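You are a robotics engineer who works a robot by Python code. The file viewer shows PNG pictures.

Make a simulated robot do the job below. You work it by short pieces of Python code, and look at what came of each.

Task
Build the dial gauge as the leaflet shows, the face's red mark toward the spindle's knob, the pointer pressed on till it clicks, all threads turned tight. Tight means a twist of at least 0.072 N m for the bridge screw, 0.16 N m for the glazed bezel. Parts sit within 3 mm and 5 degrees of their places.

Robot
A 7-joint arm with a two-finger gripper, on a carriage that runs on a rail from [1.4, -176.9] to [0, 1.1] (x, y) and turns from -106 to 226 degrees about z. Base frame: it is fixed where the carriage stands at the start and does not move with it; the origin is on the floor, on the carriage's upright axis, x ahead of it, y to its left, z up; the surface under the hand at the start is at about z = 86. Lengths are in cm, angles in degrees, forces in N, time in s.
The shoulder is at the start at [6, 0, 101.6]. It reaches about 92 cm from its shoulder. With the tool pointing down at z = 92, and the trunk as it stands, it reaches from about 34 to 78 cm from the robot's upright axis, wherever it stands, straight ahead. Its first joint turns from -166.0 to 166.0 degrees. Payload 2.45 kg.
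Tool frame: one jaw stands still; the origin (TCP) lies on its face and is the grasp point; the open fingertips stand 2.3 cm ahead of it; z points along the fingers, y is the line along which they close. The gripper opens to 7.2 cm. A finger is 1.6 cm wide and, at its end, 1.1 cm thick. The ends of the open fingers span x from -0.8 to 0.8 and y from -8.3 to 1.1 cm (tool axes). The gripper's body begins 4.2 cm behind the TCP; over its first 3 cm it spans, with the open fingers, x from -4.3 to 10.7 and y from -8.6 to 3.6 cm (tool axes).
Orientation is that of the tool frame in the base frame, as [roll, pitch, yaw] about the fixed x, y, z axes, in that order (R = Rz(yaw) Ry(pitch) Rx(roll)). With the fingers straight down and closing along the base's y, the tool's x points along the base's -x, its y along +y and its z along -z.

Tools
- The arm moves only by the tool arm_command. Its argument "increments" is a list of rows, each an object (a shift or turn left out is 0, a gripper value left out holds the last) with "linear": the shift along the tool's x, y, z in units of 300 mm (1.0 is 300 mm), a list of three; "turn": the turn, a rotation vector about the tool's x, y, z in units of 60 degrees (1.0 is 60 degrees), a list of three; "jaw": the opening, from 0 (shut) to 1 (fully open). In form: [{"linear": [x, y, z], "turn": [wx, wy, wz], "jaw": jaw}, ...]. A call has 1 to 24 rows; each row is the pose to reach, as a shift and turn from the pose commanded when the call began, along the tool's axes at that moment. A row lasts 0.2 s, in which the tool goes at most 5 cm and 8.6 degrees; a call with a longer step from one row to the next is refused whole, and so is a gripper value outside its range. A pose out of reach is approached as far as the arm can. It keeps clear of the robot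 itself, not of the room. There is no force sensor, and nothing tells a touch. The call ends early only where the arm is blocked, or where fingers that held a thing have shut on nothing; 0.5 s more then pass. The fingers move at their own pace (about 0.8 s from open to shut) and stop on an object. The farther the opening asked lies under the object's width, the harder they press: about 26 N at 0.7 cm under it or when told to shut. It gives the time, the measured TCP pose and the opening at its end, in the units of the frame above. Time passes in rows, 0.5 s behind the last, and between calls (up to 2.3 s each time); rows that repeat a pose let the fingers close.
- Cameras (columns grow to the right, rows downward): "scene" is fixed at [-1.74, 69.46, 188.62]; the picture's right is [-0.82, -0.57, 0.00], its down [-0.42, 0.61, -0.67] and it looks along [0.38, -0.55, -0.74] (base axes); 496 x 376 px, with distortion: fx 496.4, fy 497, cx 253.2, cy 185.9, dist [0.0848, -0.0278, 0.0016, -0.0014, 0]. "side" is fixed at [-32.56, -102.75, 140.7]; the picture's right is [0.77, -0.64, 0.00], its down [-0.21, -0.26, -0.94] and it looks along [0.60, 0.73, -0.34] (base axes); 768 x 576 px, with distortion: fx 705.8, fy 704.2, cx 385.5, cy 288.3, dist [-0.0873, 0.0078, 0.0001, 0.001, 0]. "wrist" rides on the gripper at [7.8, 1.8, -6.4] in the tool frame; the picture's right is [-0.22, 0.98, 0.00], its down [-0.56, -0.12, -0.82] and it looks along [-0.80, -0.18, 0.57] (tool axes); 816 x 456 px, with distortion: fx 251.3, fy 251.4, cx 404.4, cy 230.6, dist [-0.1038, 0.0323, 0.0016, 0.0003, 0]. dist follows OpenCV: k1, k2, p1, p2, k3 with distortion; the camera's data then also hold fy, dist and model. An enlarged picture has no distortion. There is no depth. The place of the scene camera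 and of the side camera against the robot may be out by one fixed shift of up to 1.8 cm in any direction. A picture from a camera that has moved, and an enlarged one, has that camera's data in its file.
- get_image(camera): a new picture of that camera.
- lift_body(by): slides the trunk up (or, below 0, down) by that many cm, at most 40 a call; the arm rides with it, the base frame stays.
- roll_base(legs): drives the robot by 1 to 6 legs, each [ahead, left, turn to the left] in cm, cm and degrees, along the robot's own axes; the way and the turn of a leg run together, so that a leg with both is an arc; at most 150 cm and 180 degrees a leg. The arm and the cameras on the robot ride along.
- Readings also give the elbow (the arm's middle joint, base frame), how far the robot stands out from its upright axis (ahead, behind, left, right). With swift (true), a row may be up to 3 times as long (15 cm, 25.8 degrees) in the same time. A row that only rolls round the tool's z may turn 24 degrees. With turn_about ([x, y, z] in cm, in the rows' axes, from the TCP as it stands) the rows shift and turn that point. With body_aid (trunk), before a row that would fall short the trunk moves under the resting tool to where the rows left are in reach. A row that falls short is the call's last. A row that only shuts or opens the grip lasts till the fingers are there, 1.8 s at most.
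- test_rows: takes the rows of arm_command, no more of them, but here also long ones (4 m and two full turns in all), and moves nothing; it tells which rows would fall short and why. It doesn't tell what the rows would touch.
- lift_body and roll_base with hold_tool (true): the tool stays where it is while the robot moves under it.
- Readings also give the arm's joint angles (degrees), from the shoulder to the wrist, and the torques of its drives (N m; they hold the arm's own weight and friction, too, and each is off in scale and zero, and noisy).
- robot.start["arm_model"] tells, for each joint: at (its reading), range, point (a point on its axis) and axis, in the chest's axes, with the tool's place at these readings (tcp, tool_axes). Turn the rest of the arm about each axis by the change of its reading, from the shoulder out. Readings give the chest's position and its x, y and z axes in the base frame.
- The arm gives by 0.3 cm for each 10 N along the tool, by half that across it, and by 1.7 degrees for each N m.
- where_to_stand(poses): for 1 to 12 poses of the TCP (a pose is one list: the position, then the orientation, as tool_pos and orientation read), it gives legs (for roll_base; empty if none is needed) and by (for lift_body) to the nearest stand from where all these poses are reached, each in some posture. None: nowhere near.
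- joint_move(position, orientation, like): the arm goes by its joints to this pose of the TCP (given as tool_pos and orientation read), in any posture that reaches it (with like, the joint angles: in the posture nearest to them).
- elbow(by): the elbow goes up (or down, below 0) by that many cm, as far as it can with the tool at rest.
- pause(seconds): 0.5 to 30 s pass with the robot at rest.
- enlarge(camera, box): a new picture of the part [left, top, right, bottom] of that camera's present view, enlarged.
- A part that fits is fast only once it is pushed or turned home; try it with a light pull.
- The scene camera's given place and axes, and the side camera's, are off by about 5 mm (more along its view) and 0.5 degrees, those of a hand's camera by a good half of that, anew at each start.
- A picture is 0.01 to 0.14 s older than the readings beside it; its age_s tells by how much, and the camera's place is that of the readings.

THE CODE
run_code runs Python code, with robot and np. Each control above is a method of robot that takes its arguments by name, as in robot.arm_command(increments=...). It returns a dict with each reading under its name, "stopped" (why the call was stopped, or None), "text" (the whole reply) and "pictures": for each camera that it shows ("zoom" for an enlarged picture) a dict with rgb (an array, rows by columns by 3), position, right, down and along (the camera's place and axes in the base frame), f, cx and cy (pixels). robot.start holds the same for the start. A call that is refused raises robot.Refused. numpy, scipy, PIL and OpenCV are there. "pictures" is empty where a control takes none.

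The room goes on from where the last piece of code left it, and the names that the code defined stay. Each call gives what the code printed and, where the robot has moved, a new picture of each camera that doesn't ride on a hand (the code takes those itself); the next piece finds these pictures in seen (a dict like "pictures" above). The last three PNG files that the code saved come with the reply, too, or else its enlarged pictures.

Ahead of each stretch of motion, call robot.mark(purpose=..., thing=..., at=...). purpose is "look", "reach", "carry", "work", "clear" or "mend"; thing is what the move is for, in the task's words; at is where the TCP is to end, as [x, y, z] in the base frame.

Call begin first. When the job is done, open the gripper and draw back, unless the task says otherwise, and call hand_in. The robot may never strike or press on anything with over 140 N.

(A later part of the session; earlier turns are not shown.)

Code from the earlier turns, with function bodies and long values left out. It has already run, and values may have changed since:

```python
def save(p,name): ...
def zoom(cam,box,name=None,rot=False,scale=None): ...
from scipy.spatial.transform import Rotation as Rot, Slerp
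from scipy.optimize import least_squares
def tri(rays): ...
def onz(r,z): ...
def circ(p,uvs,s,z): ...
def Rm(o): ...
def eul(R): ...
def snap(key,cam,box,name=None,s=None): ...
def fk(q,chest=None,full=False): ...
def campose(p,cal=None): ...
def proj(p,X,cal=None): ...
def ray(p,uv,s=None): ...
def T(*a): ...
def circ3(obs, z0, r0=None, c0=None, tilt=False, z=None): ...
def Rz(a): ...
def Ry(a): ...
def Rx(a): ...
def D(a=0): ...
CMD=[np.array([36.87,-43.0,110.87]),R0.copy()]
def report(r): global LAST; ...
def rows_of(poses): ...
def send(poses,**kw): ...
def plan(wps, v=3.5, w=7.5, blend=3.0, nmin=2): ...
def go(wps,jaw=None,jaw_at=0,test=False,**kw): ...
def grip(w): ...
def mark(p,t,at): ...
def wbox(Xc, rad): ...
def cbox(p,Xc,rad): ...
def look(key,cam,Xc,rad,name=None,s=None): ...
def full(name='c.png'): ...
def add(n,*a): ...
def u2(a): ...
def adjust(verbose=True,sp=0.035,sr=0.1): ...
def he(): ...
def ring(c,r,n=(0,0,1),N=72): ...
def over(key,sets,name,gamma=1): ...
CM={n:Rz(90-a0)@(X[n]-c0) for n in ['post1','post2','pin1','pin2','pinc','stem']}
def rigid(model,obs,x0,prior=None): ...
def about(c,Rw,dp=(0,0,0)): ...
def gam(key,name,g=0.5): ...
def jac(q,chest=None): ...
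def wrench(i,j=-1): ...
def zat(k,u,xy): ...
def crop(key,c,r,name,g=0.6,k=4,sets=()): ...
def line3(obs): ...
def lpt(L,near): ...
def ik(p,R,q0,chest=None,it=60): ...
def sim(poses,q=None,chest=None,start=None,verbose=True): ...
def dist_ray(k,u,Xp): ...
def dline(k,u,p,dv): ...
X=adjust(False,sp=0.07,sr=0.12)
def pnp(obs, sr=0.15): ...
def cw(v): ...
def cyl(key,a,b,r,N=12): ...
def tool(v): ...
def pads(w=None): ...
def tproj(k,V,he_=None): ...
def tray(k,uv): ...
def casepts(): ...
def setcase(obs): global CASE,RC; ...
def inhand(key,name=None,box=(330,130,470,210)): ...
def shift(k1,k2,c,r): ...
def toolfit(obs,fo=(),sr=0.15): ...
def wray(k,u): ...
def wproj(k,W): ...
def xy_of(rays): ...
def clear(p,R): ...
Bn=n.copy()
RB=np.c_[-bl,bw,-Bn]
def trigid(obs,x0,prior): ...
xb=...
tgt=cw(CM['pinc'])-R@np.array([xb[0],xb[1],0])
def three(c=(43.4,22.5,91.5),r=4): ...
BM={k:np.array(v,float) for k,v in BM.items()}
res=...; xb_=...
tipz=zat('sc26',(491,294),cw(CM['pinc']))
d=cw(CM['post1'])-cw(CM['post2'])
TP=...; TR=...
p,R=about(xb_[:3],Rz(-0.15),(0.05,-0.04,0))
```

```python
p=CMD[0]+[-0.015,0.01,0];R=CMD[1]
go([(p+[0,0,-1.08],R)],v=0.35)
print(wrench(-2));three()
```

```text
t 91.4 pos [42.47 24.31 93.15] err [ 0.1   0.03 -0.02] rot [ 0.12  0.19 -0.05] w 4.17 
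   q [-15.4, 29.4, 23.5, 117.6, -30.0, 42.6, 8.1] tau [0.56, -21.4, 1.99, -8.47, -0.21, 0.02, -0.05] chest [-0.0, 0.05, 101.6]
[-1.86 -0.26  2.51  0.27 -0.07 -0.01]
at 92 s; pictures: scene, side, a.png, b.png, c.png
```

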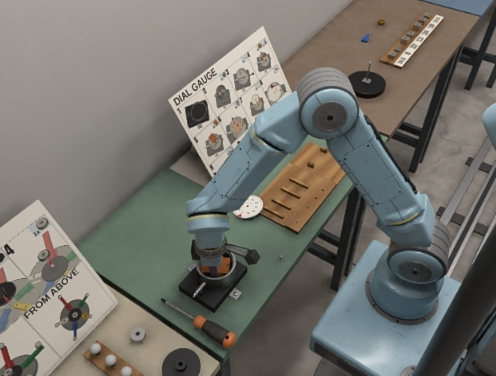

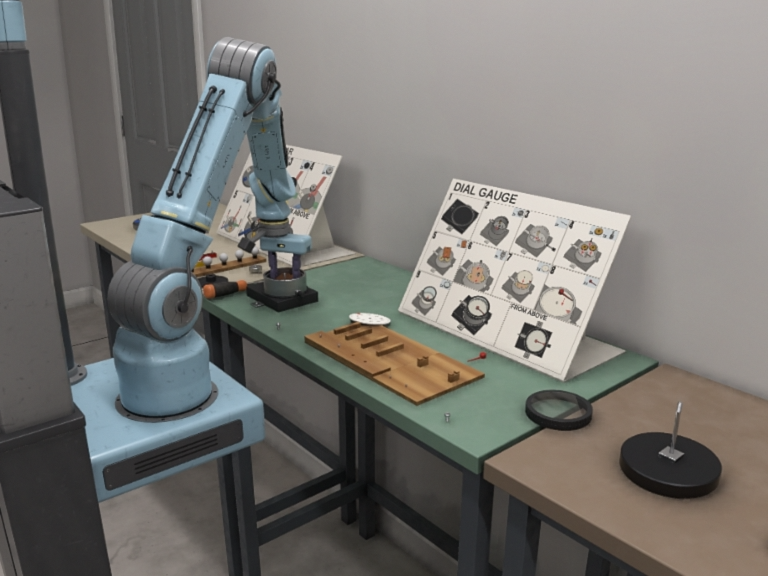

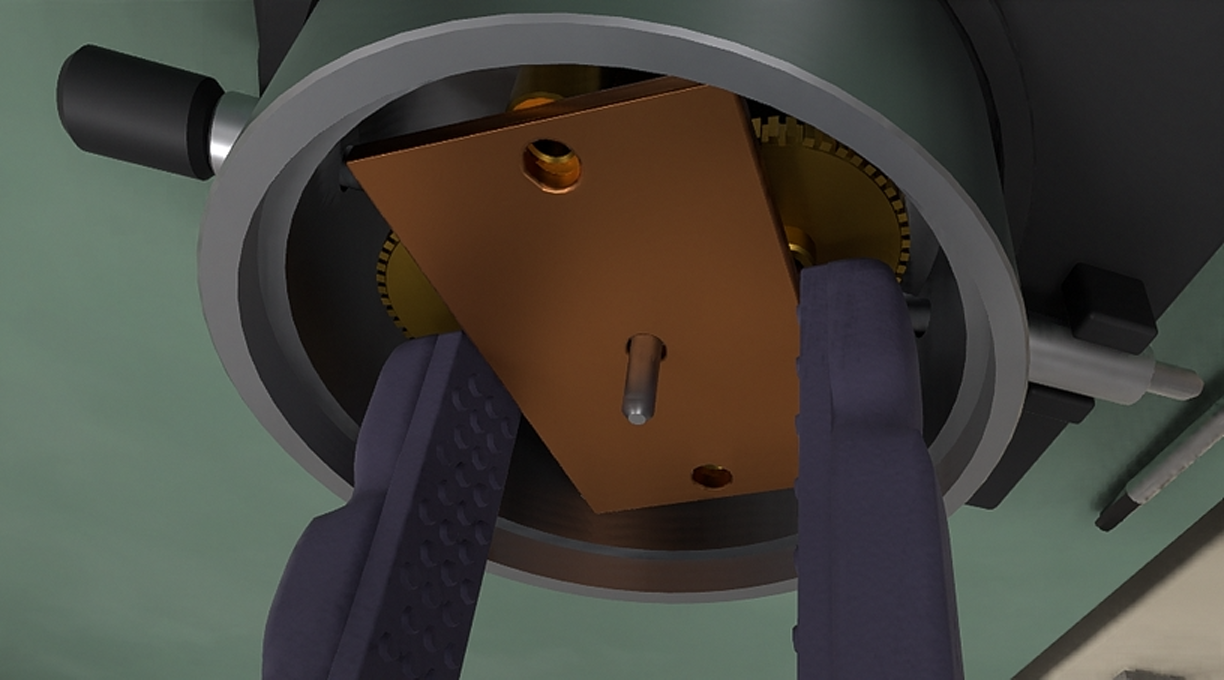

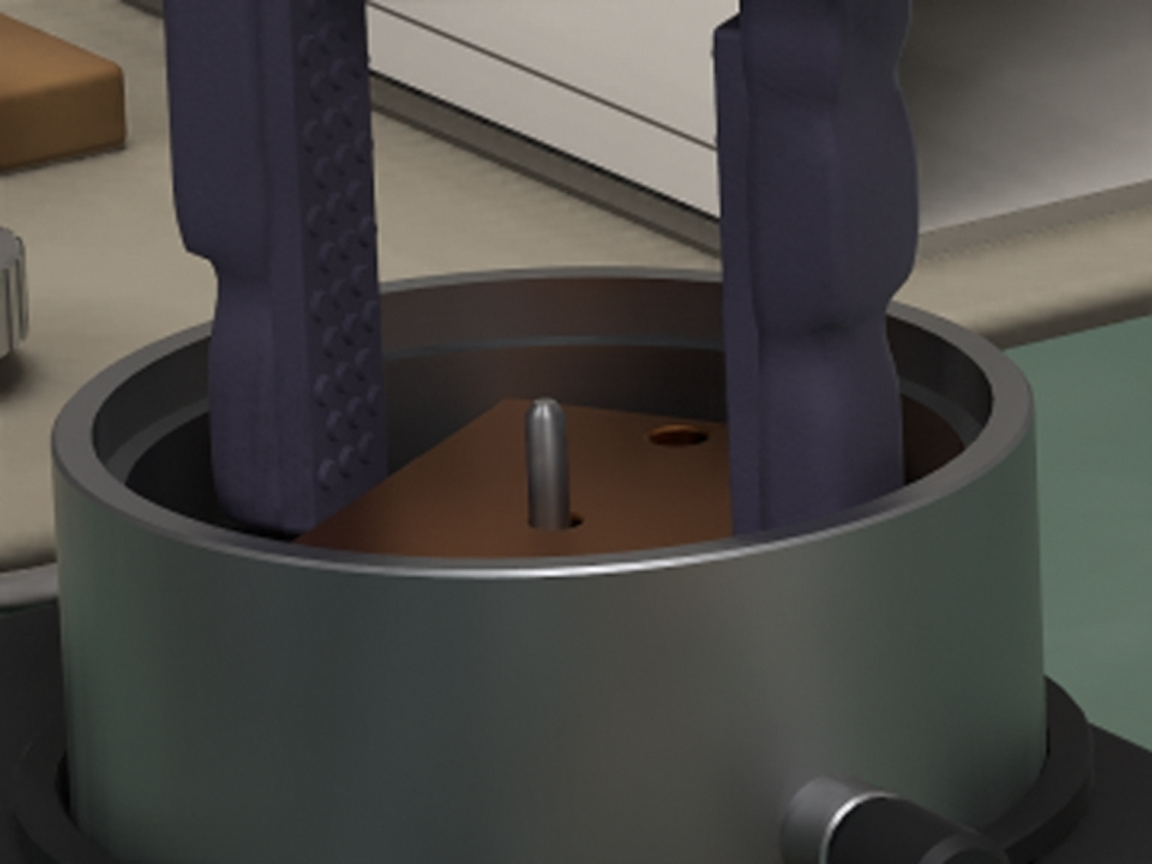

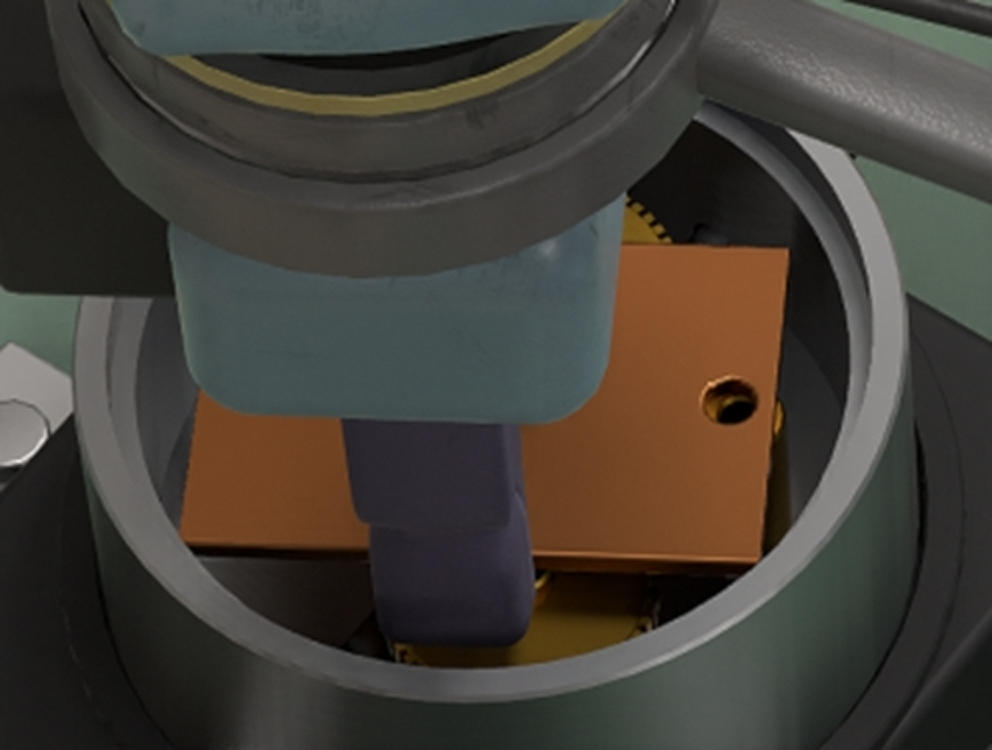

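```python
xb_,res=rigid(BM,[('c','sd',(555,521)),('h1','sd',(678,435)),('d','sd',(503,399)),('h2','sc',(728,400)),('a','sc',(760,563)),('b','sc',(788,249))],np.array([43.4,22.5,91,0,0,32.6]),np.array([1,1,1,.2,.2,5]))
print(xb_,res,(cw(CM['post1'])+cw(CM['post2']))/2)
TP,TR=toolfit([(cw(CM['stem'])+[0,0,0],'w',(1151,378))],[((.745,.07,2.3),'sd',(312,531))])
print(proj('sc',cw(CM['post2'])),proj('sc',cw(CM['post2'])+[0,0,.3]),proj('sd',cw(CM['post1'])+[0,0,.3]))
crop('sc',(735,405),(70,60),'a.png',0.6,5,[ring(cw(CM['post2'])+[0,0,.3],0.3,N=16)]);crop('w',(552,150),(90,80),'b.png',0.6,4)
```

```text
[43.547 22.563 90.997  0.158 -0.063 32.47 ] [ 0.3 -0.4 -0.8 -0.1  0.6  0.5  1.3  1.  -0.7 -0.1 -0.5 -0.9] [43.462 22.518 90.681]
tool [42.269 24.027 93.314] vs cmd [-0.102 -0.252  0.144] [ 0.02  -0.031 -0.367] res [-4.4  2.4  3.  -0.5]
[739.6   417.045] [738.424 401.909] [672.027 439.992]
at 92 s; pictures: a.png, b.png
```

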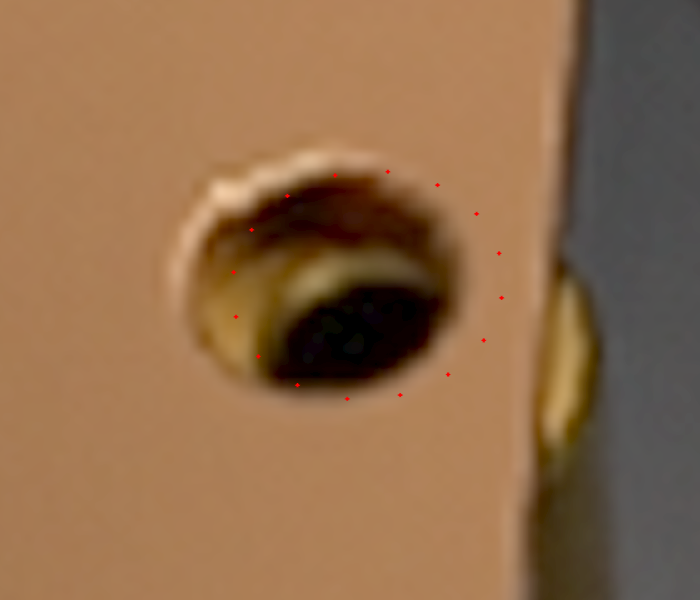

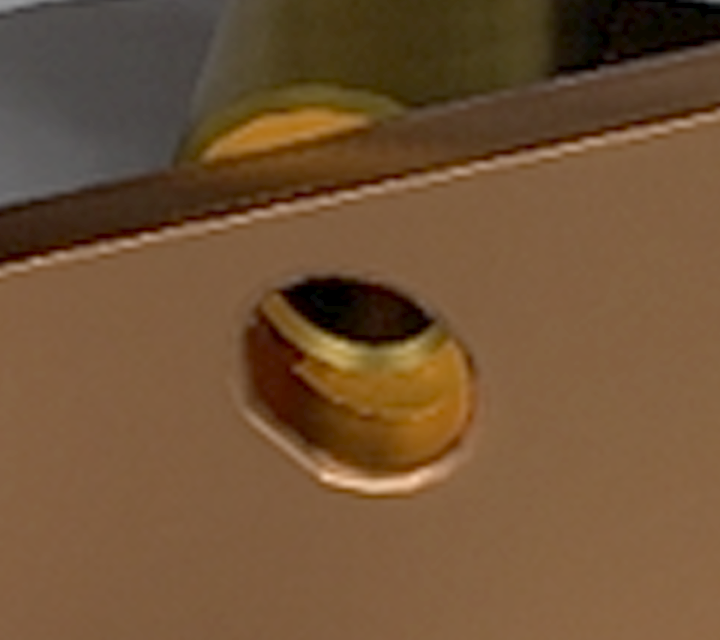

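```python
p=CMD[0]+[-0.045,-0.022,-0.02];R=CMD[1]
send([[p,R]])
print(wrench(-2));three()
crop('sc',(735,405),(70,60),'c.png',0.6,5,[ring(cw(CM['post2'])+[0,0,.3],0.3,N=16)]);crop('sd',(620,470),(120,80),'b.png',0.6,4,[ring(cw(CM['post1'])+[0,0,.3],0.3,N=16),ring(cw((0,0,2.54)),0.25,N=16)])
```

```text
t 92.0 pos [42.33 24.19 93.32] err [ 0.   -0.07  0.17] rot [ 0.12  0.19 -0.05] w 4.17 
   q [-15.4, 29.3, 23.5, 117.8, -29.9, 42.5, 8.2] tau [0.44, -21.25, 3.26, -7.42, 0.08, -0.04, -0.07] chest [-0.01, 0.05, 101.6]
[ 4.07  0.49  0.49 -0.57  0.41 -0.02]
at 92 s; pictures: scene, side, a.png, c.png, b.png
```

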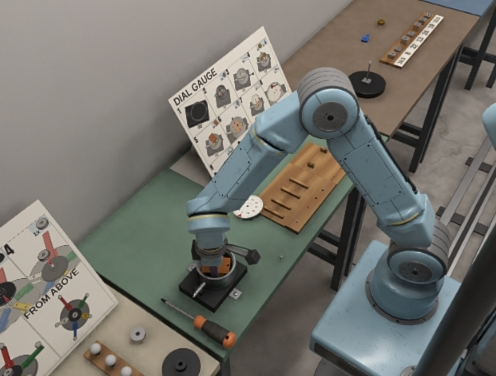

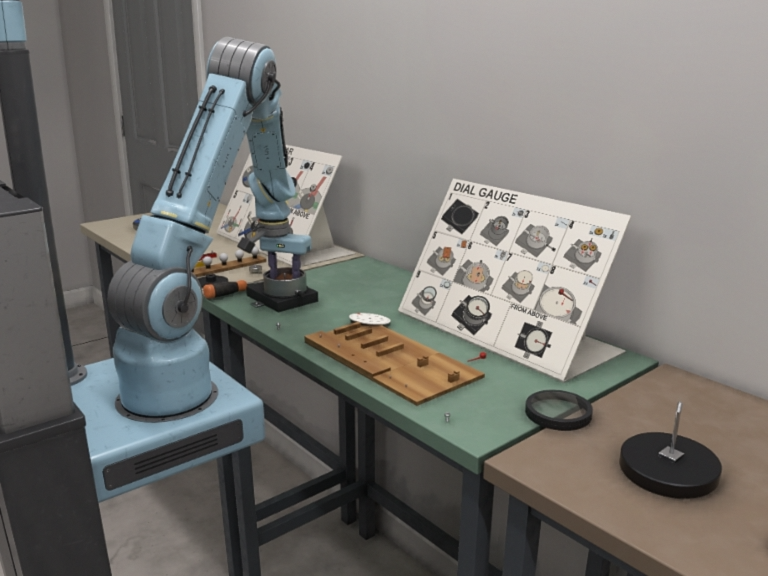

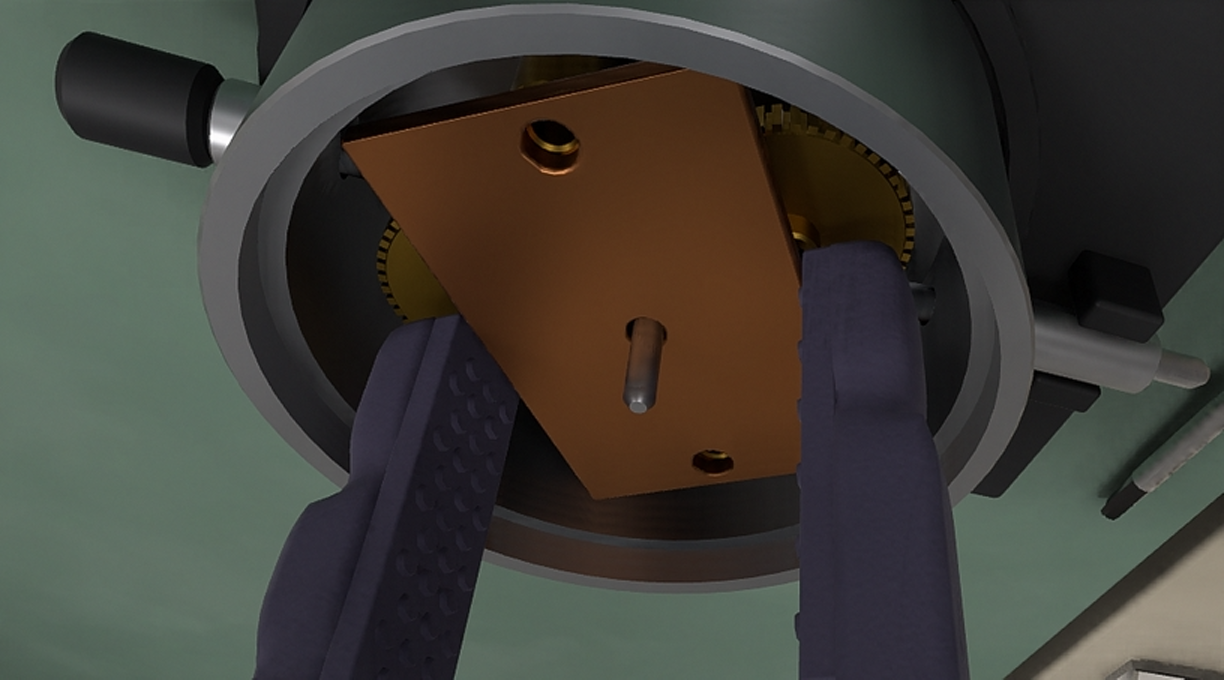

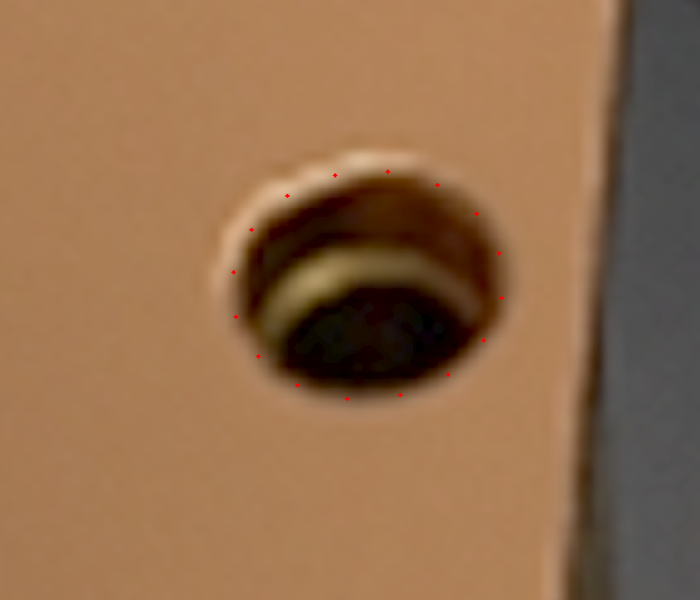

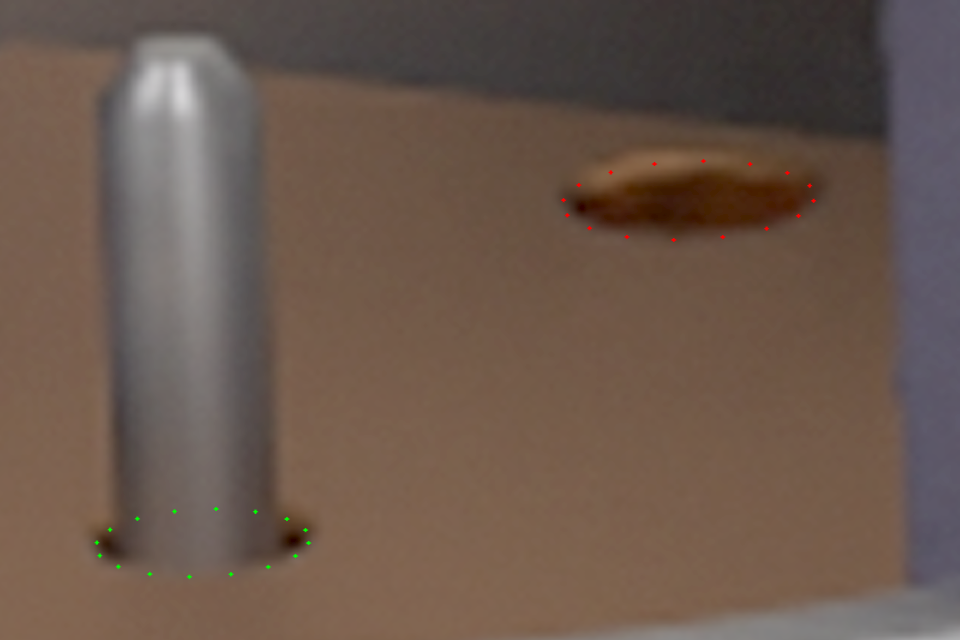

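```python
R=CMD[1];p=CMD[0].copy();RS=D(32.6)
SA=X['scrA'].copy()
hv=SA-RS@np.array([0.35,-0.85,2.85])
wps=[(p+0.08*R[:,1]+[0,0,0.5],R),(p+0.08*R[:,1]+[0,0,3.8],R),(hv+[0,0,6],RS),(hv,RS)]
go(wps+[(hv-[0,0,1],RS)],test=True)
mark('clear','bridge',p+[0,0,3.8])
send([[p+[0,0,-0.04],R,4.55],[p+[0,0,-0.04],R,4.55]])
mark('reach','bridge screw',hv+[0,0,-0.95])
go(wps,jaw=1.75,jaw_at=0.45,v=2.5,blend=1.5)
look('w32','wrist',SA,2.0,'a.png');look('sd28','side',SA,3,'b.png');look('sc27','scene',(43.4,22.6,90.5),4.5,'c.png')
```

```text
10 every row is in reach
t 92.6 pos [42.37 24.36 93.1 ] err [ 0.04  0.1  -0.01] rot [ 0.12  0.19 -0.05] w 4.56 
   q [-15.5, 29.4, 23.5, 117.9, -30.0, 42.3, 8.3] tau [0.63, -21.28, 2.3, -8.13, 0.04, 0.08, -0.14] chest [-0.0, 0.05, 101.6]
t 95.7 pos [33.38 10.32 90.19] err [-0.11 -0.13  0.15] rot [ 0.11  0.19 -0.2 ] w 1.77 
   q [-5.5, 20.4, 17.6, 145.3, -26.4, 19.0, 5.7] tau [-0.18, -15.43, 1.17, -4.92, -0.04, 0.01, -0.05] chest [-0.01, 0.04, 101.6]
at 96 s; pictures: scene, side, a.png, b.png, c.png
```

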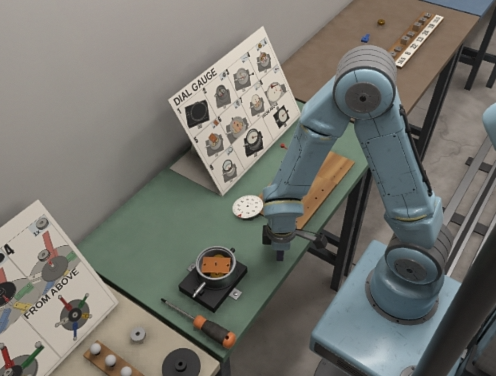

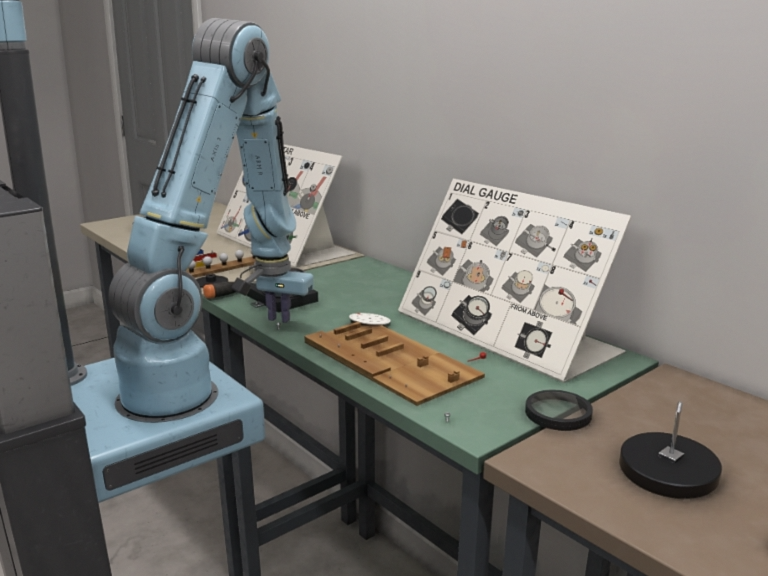

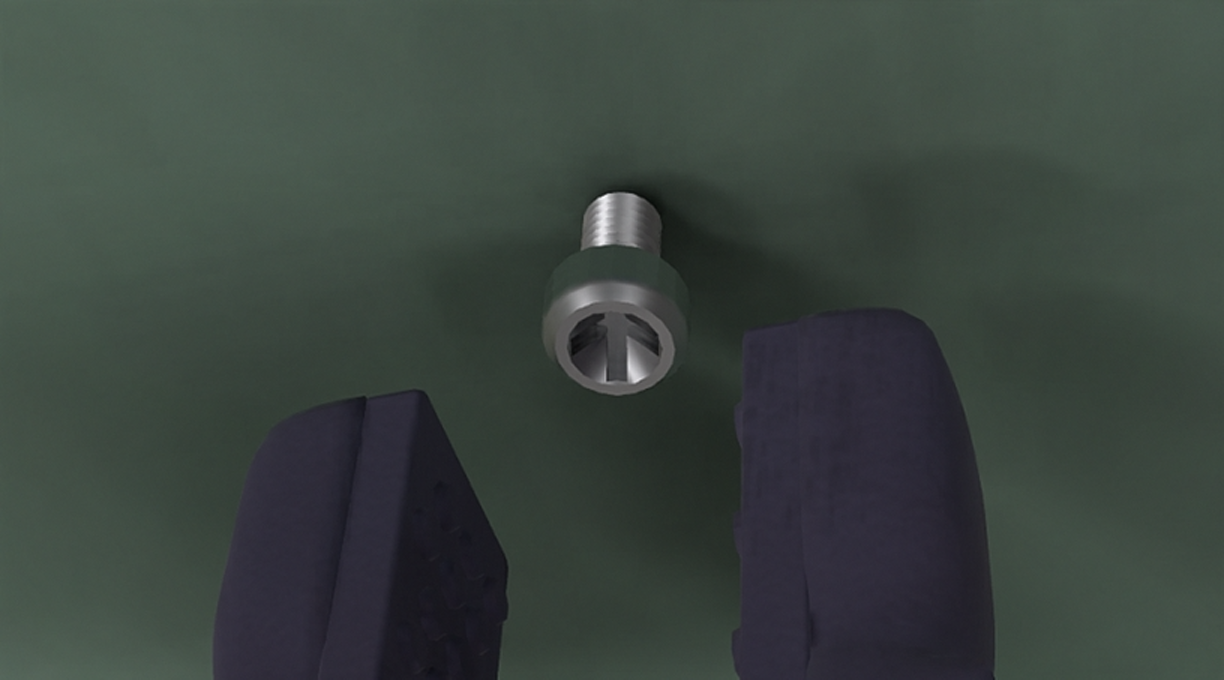

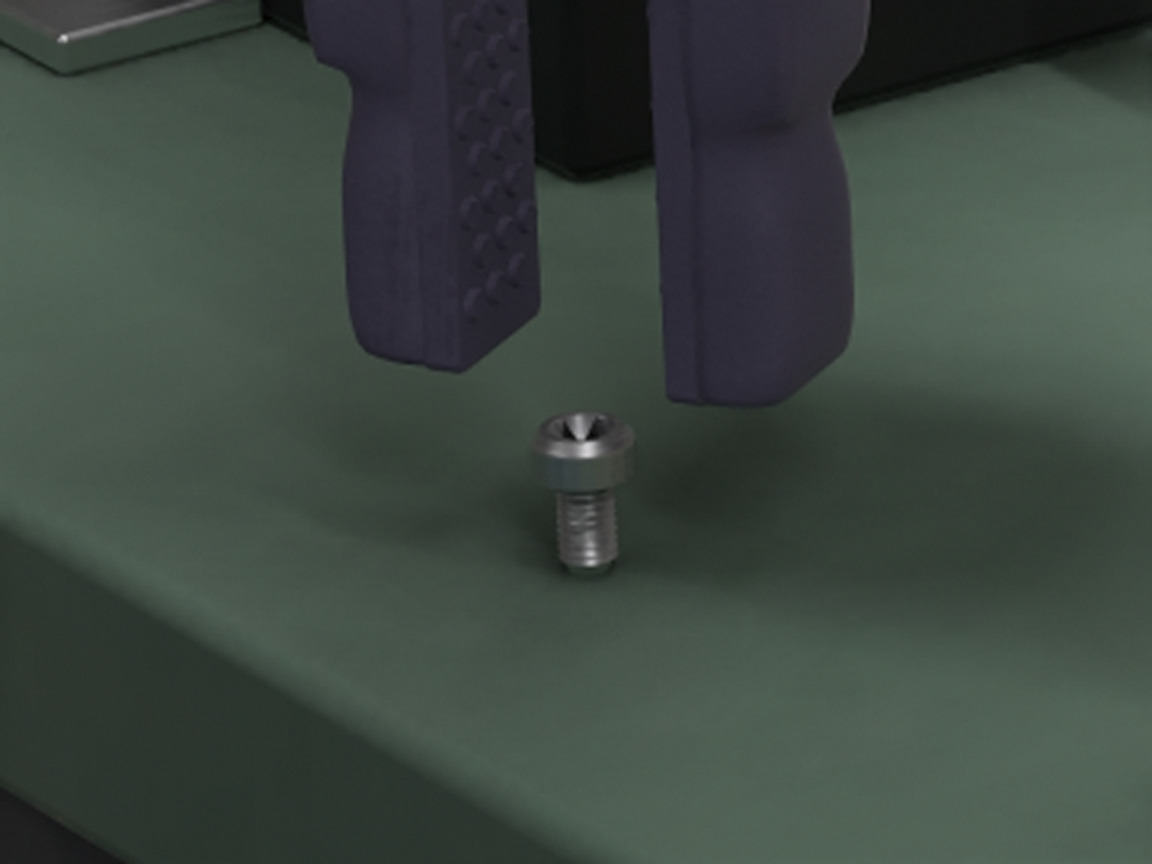

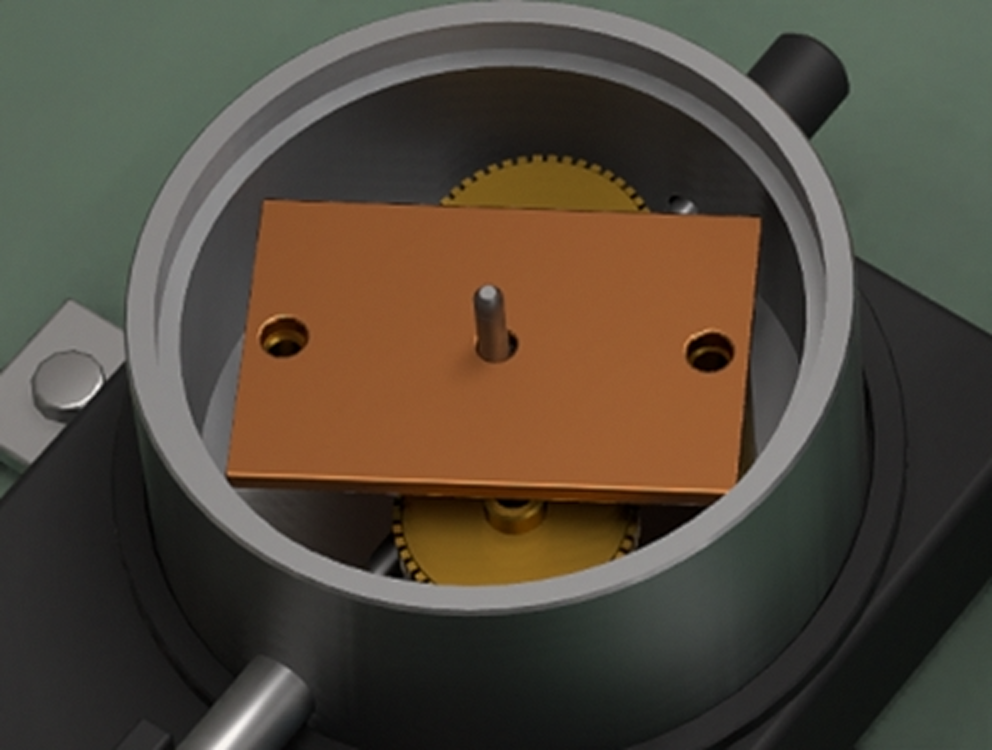

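```python
TP,TR=toolfit([(SA,'w32',(615,348))],[((.745,.07,2.3),'sd28',(461,373)),((-.745,.07,2.3),'sd28',(541,311)),((.745,-1.84,2.3),'sd28',(667,401))])
h=TR.T@(SA-TP);print(h,zat('sd28',(582,428),SA),zat('sd28',(584,473),SA),zat('sd28',(589,570),SA),dist_ray('sd28',(636,445),SA-[0,0,.2]))
q=CMD[0]+TR@(h-np.array([0.33,-0.5,1.88]));R=CMD[1]
go([(q+0.12*R[:,1]+[0,0,0.35],R),(q,R)],v=0.5,blend=0.2)
inhand('h4','c.png')
grip(0)
inhand('h5','a.png');look('sd29','side',SA,3,'b.png')
```

```text
tool [33.478 10.429 90.033] vs cmd [-0.01  -0.024 -0.003] [ 0.057  0.037 -0.061] res [-0.6  1.5  2.5 -0.4 -0.3 -0.1 -0.6 -1.3]
[ 0.328 -0.839  2.846] [33.634  9.558 87.178] [33.633  9.559 86.76 ] [33.634  9.558 85.857] 0.4317897238610439
t 96.8 pos [33.81 10.14 89.18] err [ 0.14 -0.03  0.11] rot [ 0.11  0.19 -0.2 ] w 1.77 
   q [-6.9, 22.2, 15.3, 145.4, -27.5, 16.6, 7.3] tau [-0.5, -16.85, 1.73, -4.57, 0.01, -0.03, -0.05] chest [-0.0, 0.05, 101.6]
t 97.6 pos [33.8  10.14 89.18] err [ 0.13 -0.03  0.11] rot [ 0.11  0.19 -0.2 ] w 0.8 
   q [-6.9, 22.2, 15.3, 145.4, -27.5, 16.6, 7.3] tau [-0.65, -16.81, 1.69, -4.63, 0.0, 0.02, -0.04] chest [-0.0, 0.05, 101.6]
at 98 s; pictures: scene, side, c.png, a.png, b.png
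```

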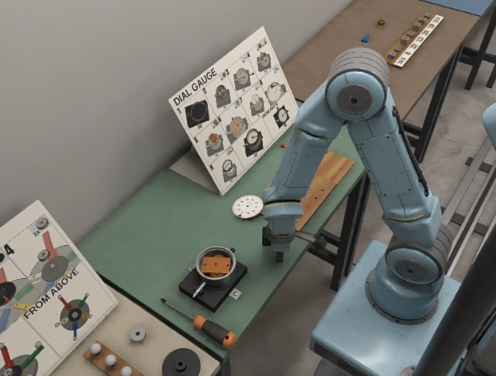

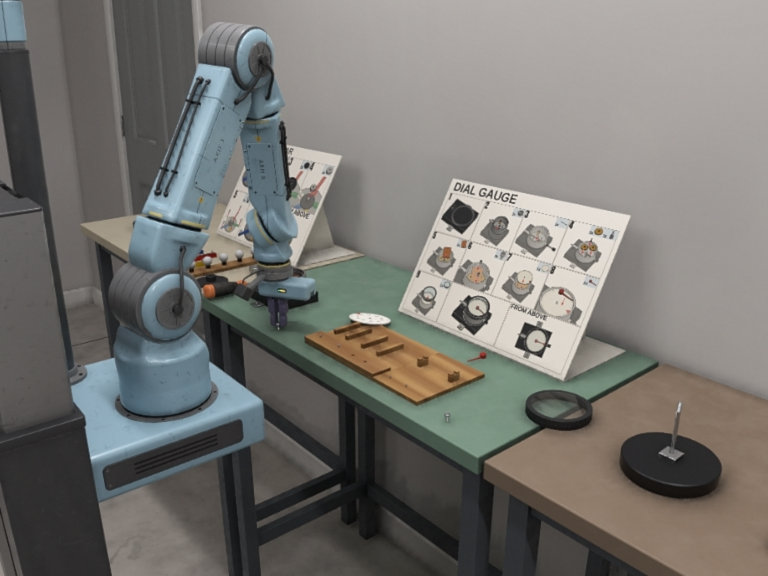

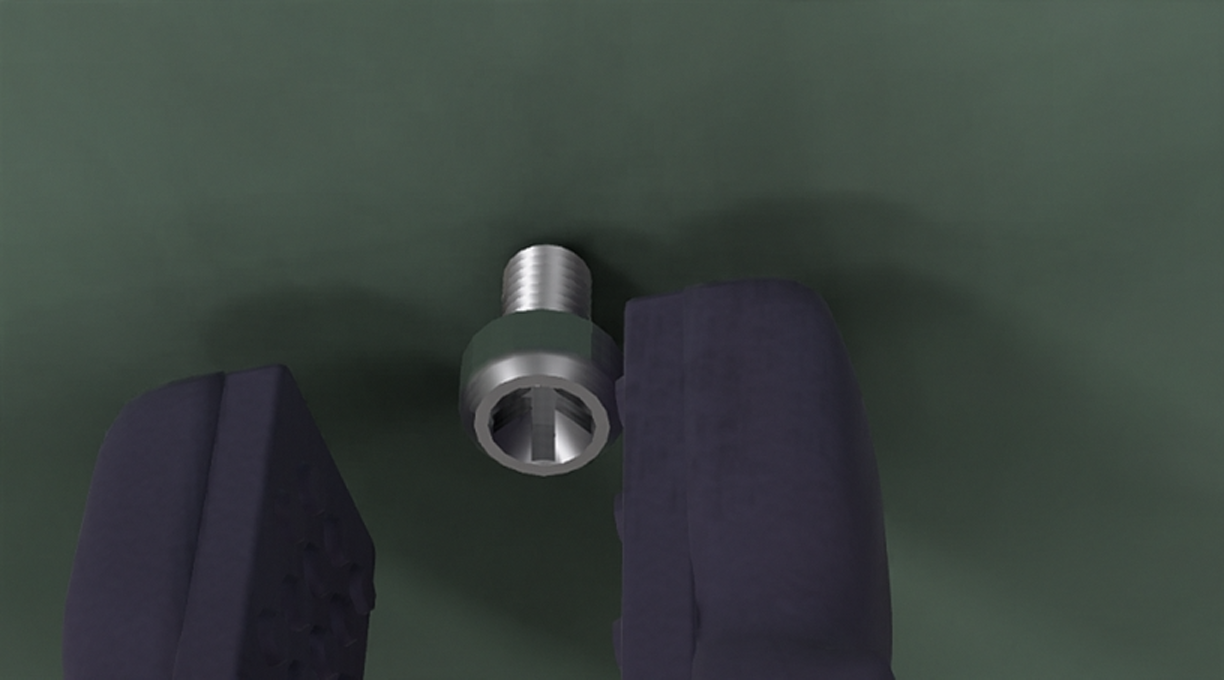

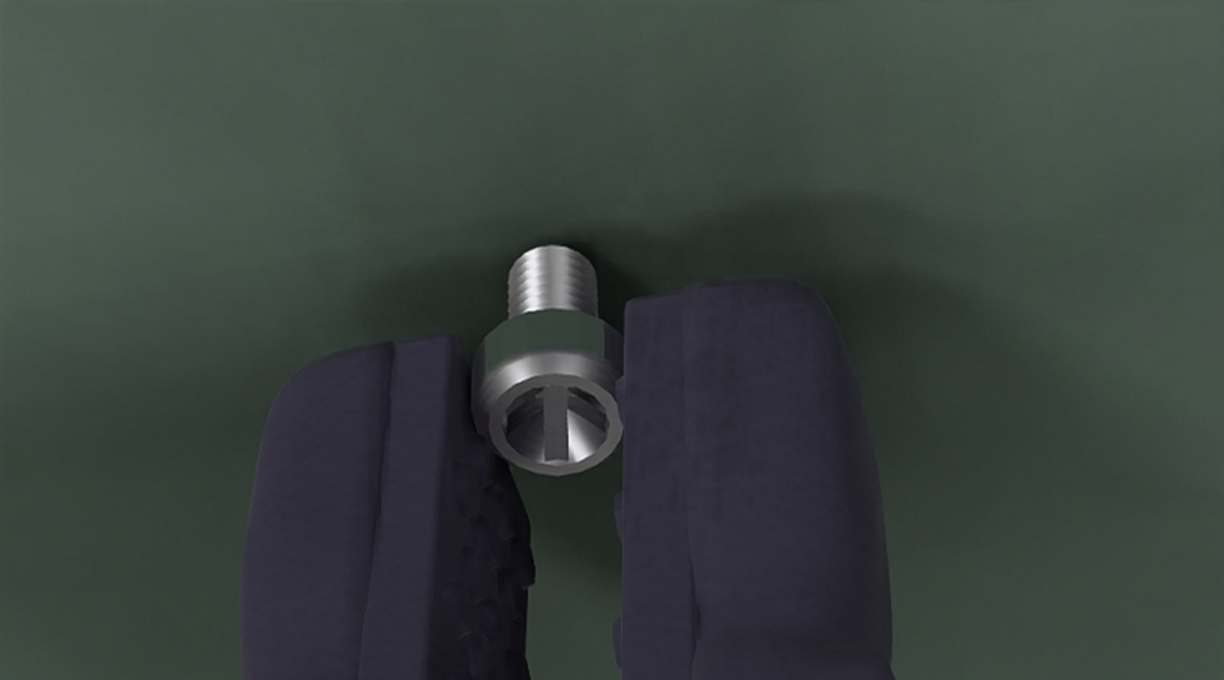

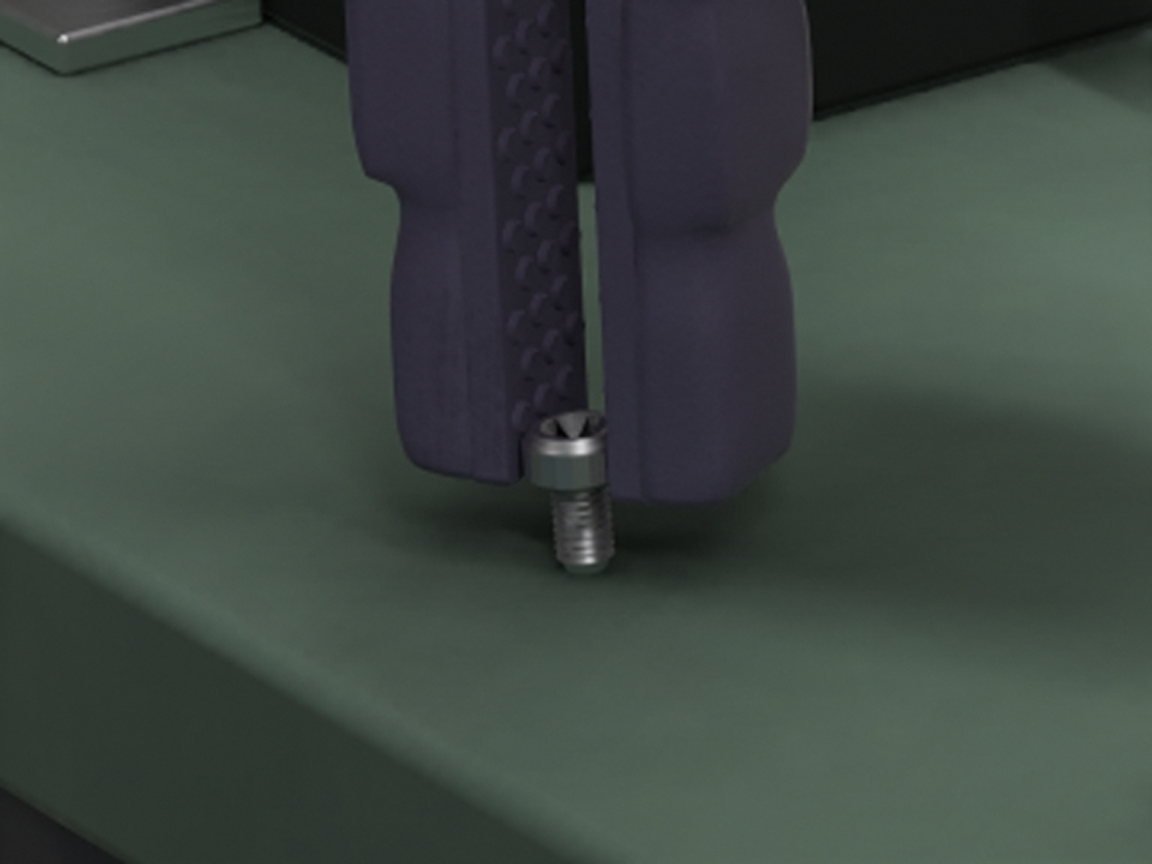

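```python
st=onz(tray('h5',(556,424)),1.93);sb=onz(tray('h5',(553,280)),3.1);print(st,sb)
p=CMD[0].copy();R=RS
tgt=cw(CM['post2'])-R@np.array([sb[0],sb[1],0]);tgt[2]=0
mark('carry','bridge screw',tgt+[0,0,93.7])
go([(p+[0,0,7.3],R),(tgt+[0,0,96.6],R),(tgt+[0,0,94.55],R)],v=2.6,blend=1.2)
def three(c=(43.4,22.5,91.5),r=4):
    look('w','wrist',c,r,'a.png');look('sd','side',(43.5,22,92),3,'b.png');look('sc','scene',c,3,'c.png')
H2=cw(CM['post2'])+[0,0,.31];H1=cw(CM['post1'])+[0,0,.31]
three(H2+[0.4,0.3,0.5],2.5)
for k,n in zip(['sd','sc'],'bc'): over(k,[[H2+[0,0,z] for z in np.arange(0,2,.25)]],n+'.png',0.7)
```

```text
[ 0.307 -0.424  1.93 ] [ 0.329 -0.466  3.1  ]
t 100.3 pos [41.17 21.55 94.62] err [-0.04 -0.08  0.07] rot [ 0.03  0.14 -0.4 ] w 0.8 
   q [-10.7, 25.4, 26.1, 121.8, -29.3, 42.5, 6.0] tau [-0.11, -20.74, 2.03, -7.34, -0.03, -0.04, 0.01] chest [-0.01, 0.05, 101.51]
at 100 s; pictures: scene, side, a.png, b.png, c.png
```

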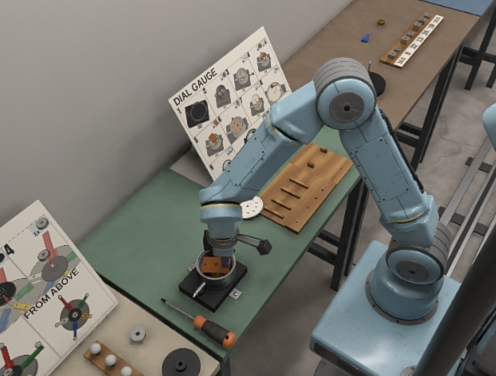

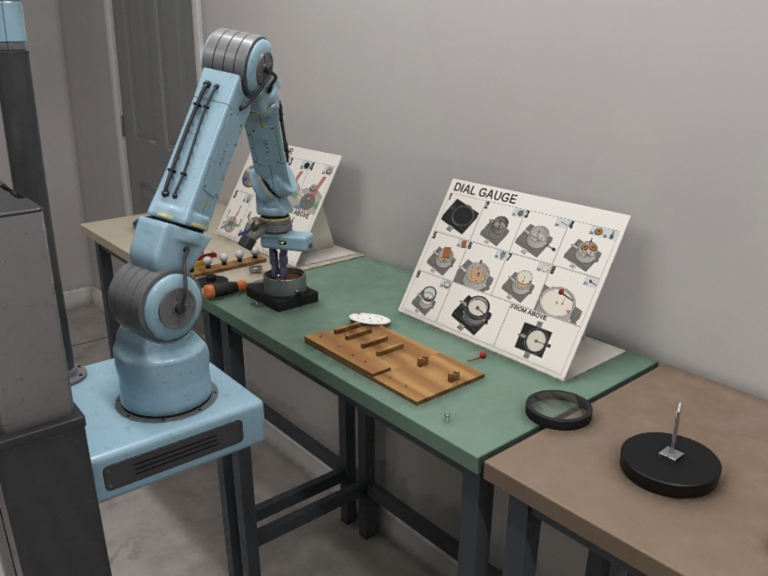

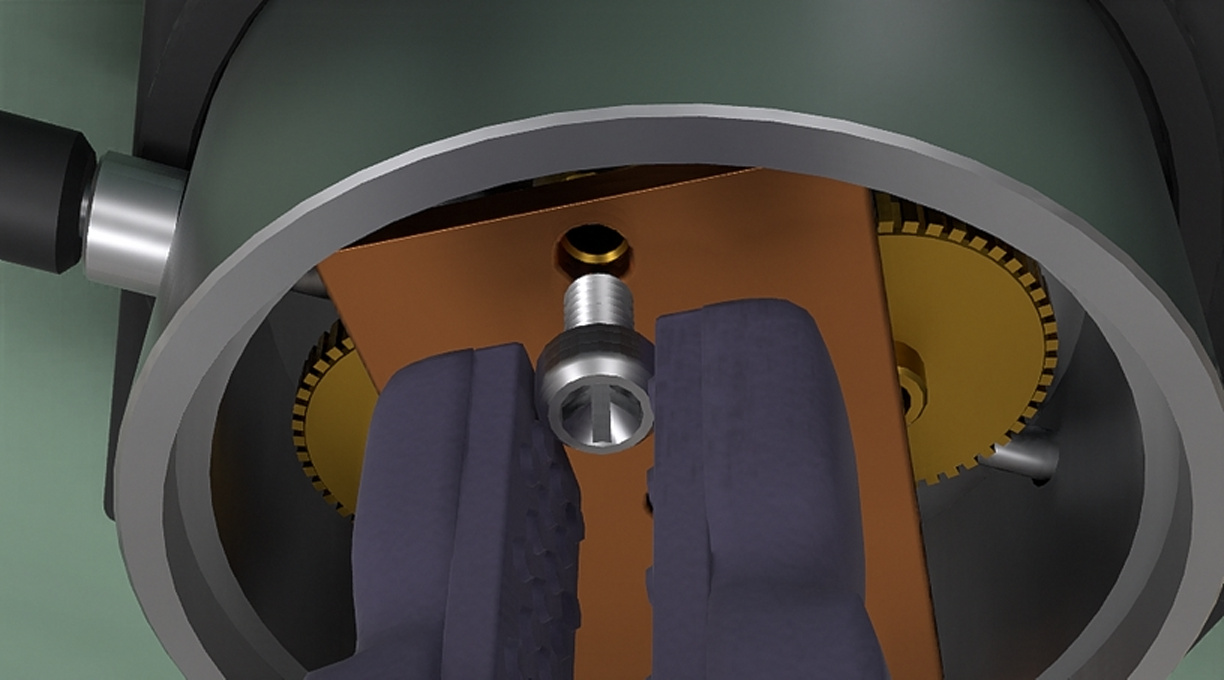

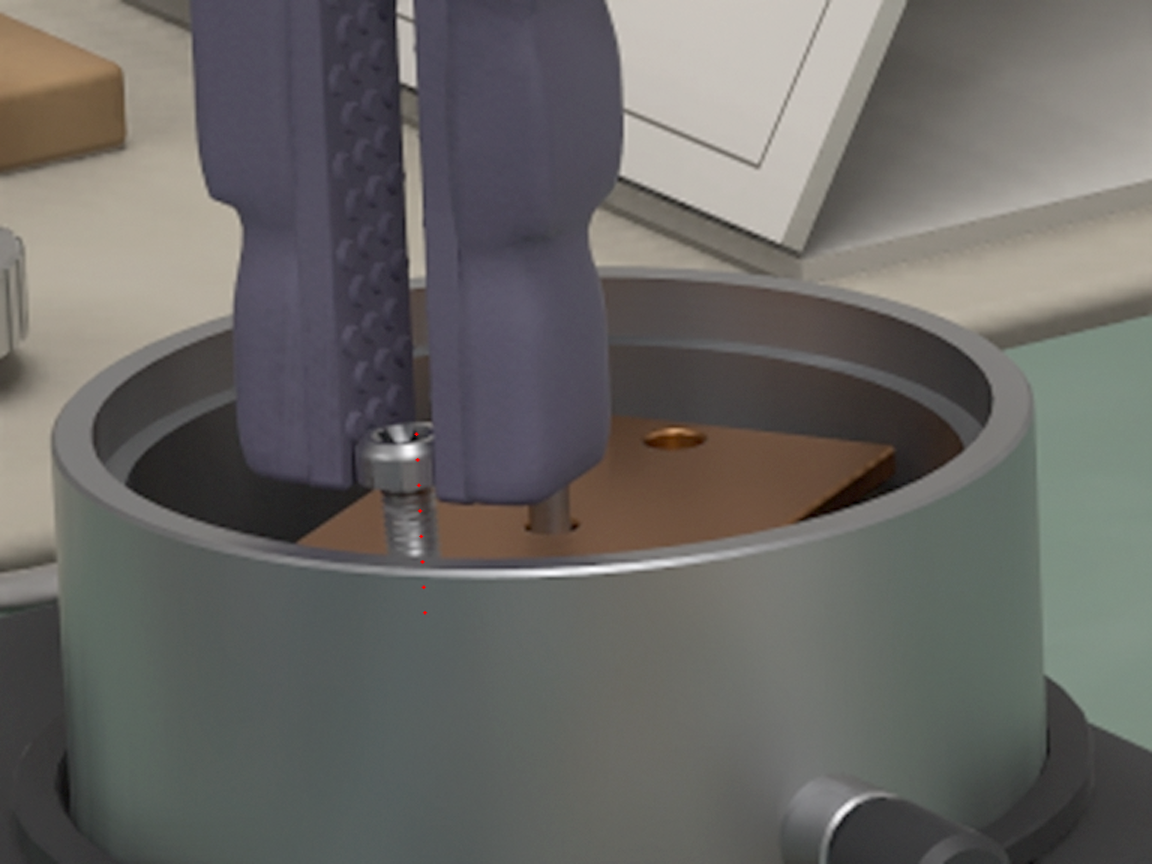

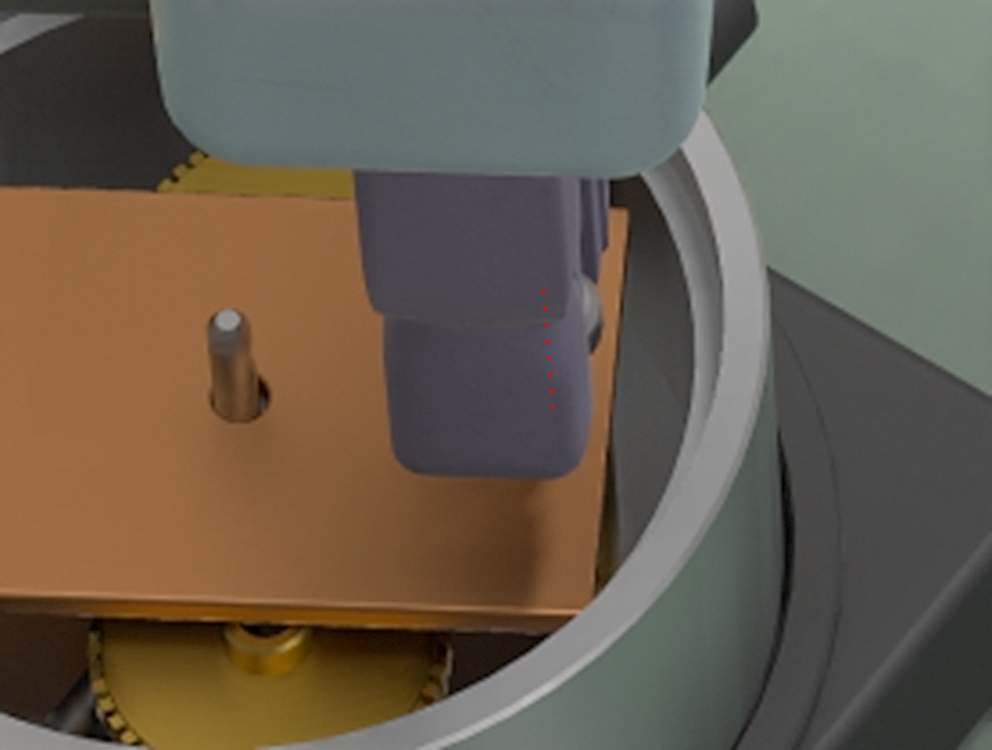

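```python
R=CMD[1];p=CMD[0]+R@np.array([-0.01,-0.015,0])
go([(p+[0,0,-0.85],R)],v=0.3)
print(wrench(-2))
three(H2+[0.4,0.3,0.5],2.5)
for k,n in zip(['sd','sc'],'bc'): over(k,[[H2+[0,0,z] for z in np.arange(0,2,.25)]],n+'.png',0.7)
```

```text
t 101.5 pos [41.14 21.5  93.62] err [-0.09 -0.12 -0.08] rot [ 0.03  0.14 -0.2 ] w 0.8 
   q [-11.3, 26.6, 25.3, 122.2, -29.7, 40.8, 7.2] tau [0.08, -21.66, 3.07, -8.04, 0.12, 0.05, -0.1] chest [0.18, 0.01, 101.52]
[-0.17 -1.08 -3.73 -0.03 -0.43 -0.12]
at 102 s; pictures: scene, side, a.png, b.png, c.png
```

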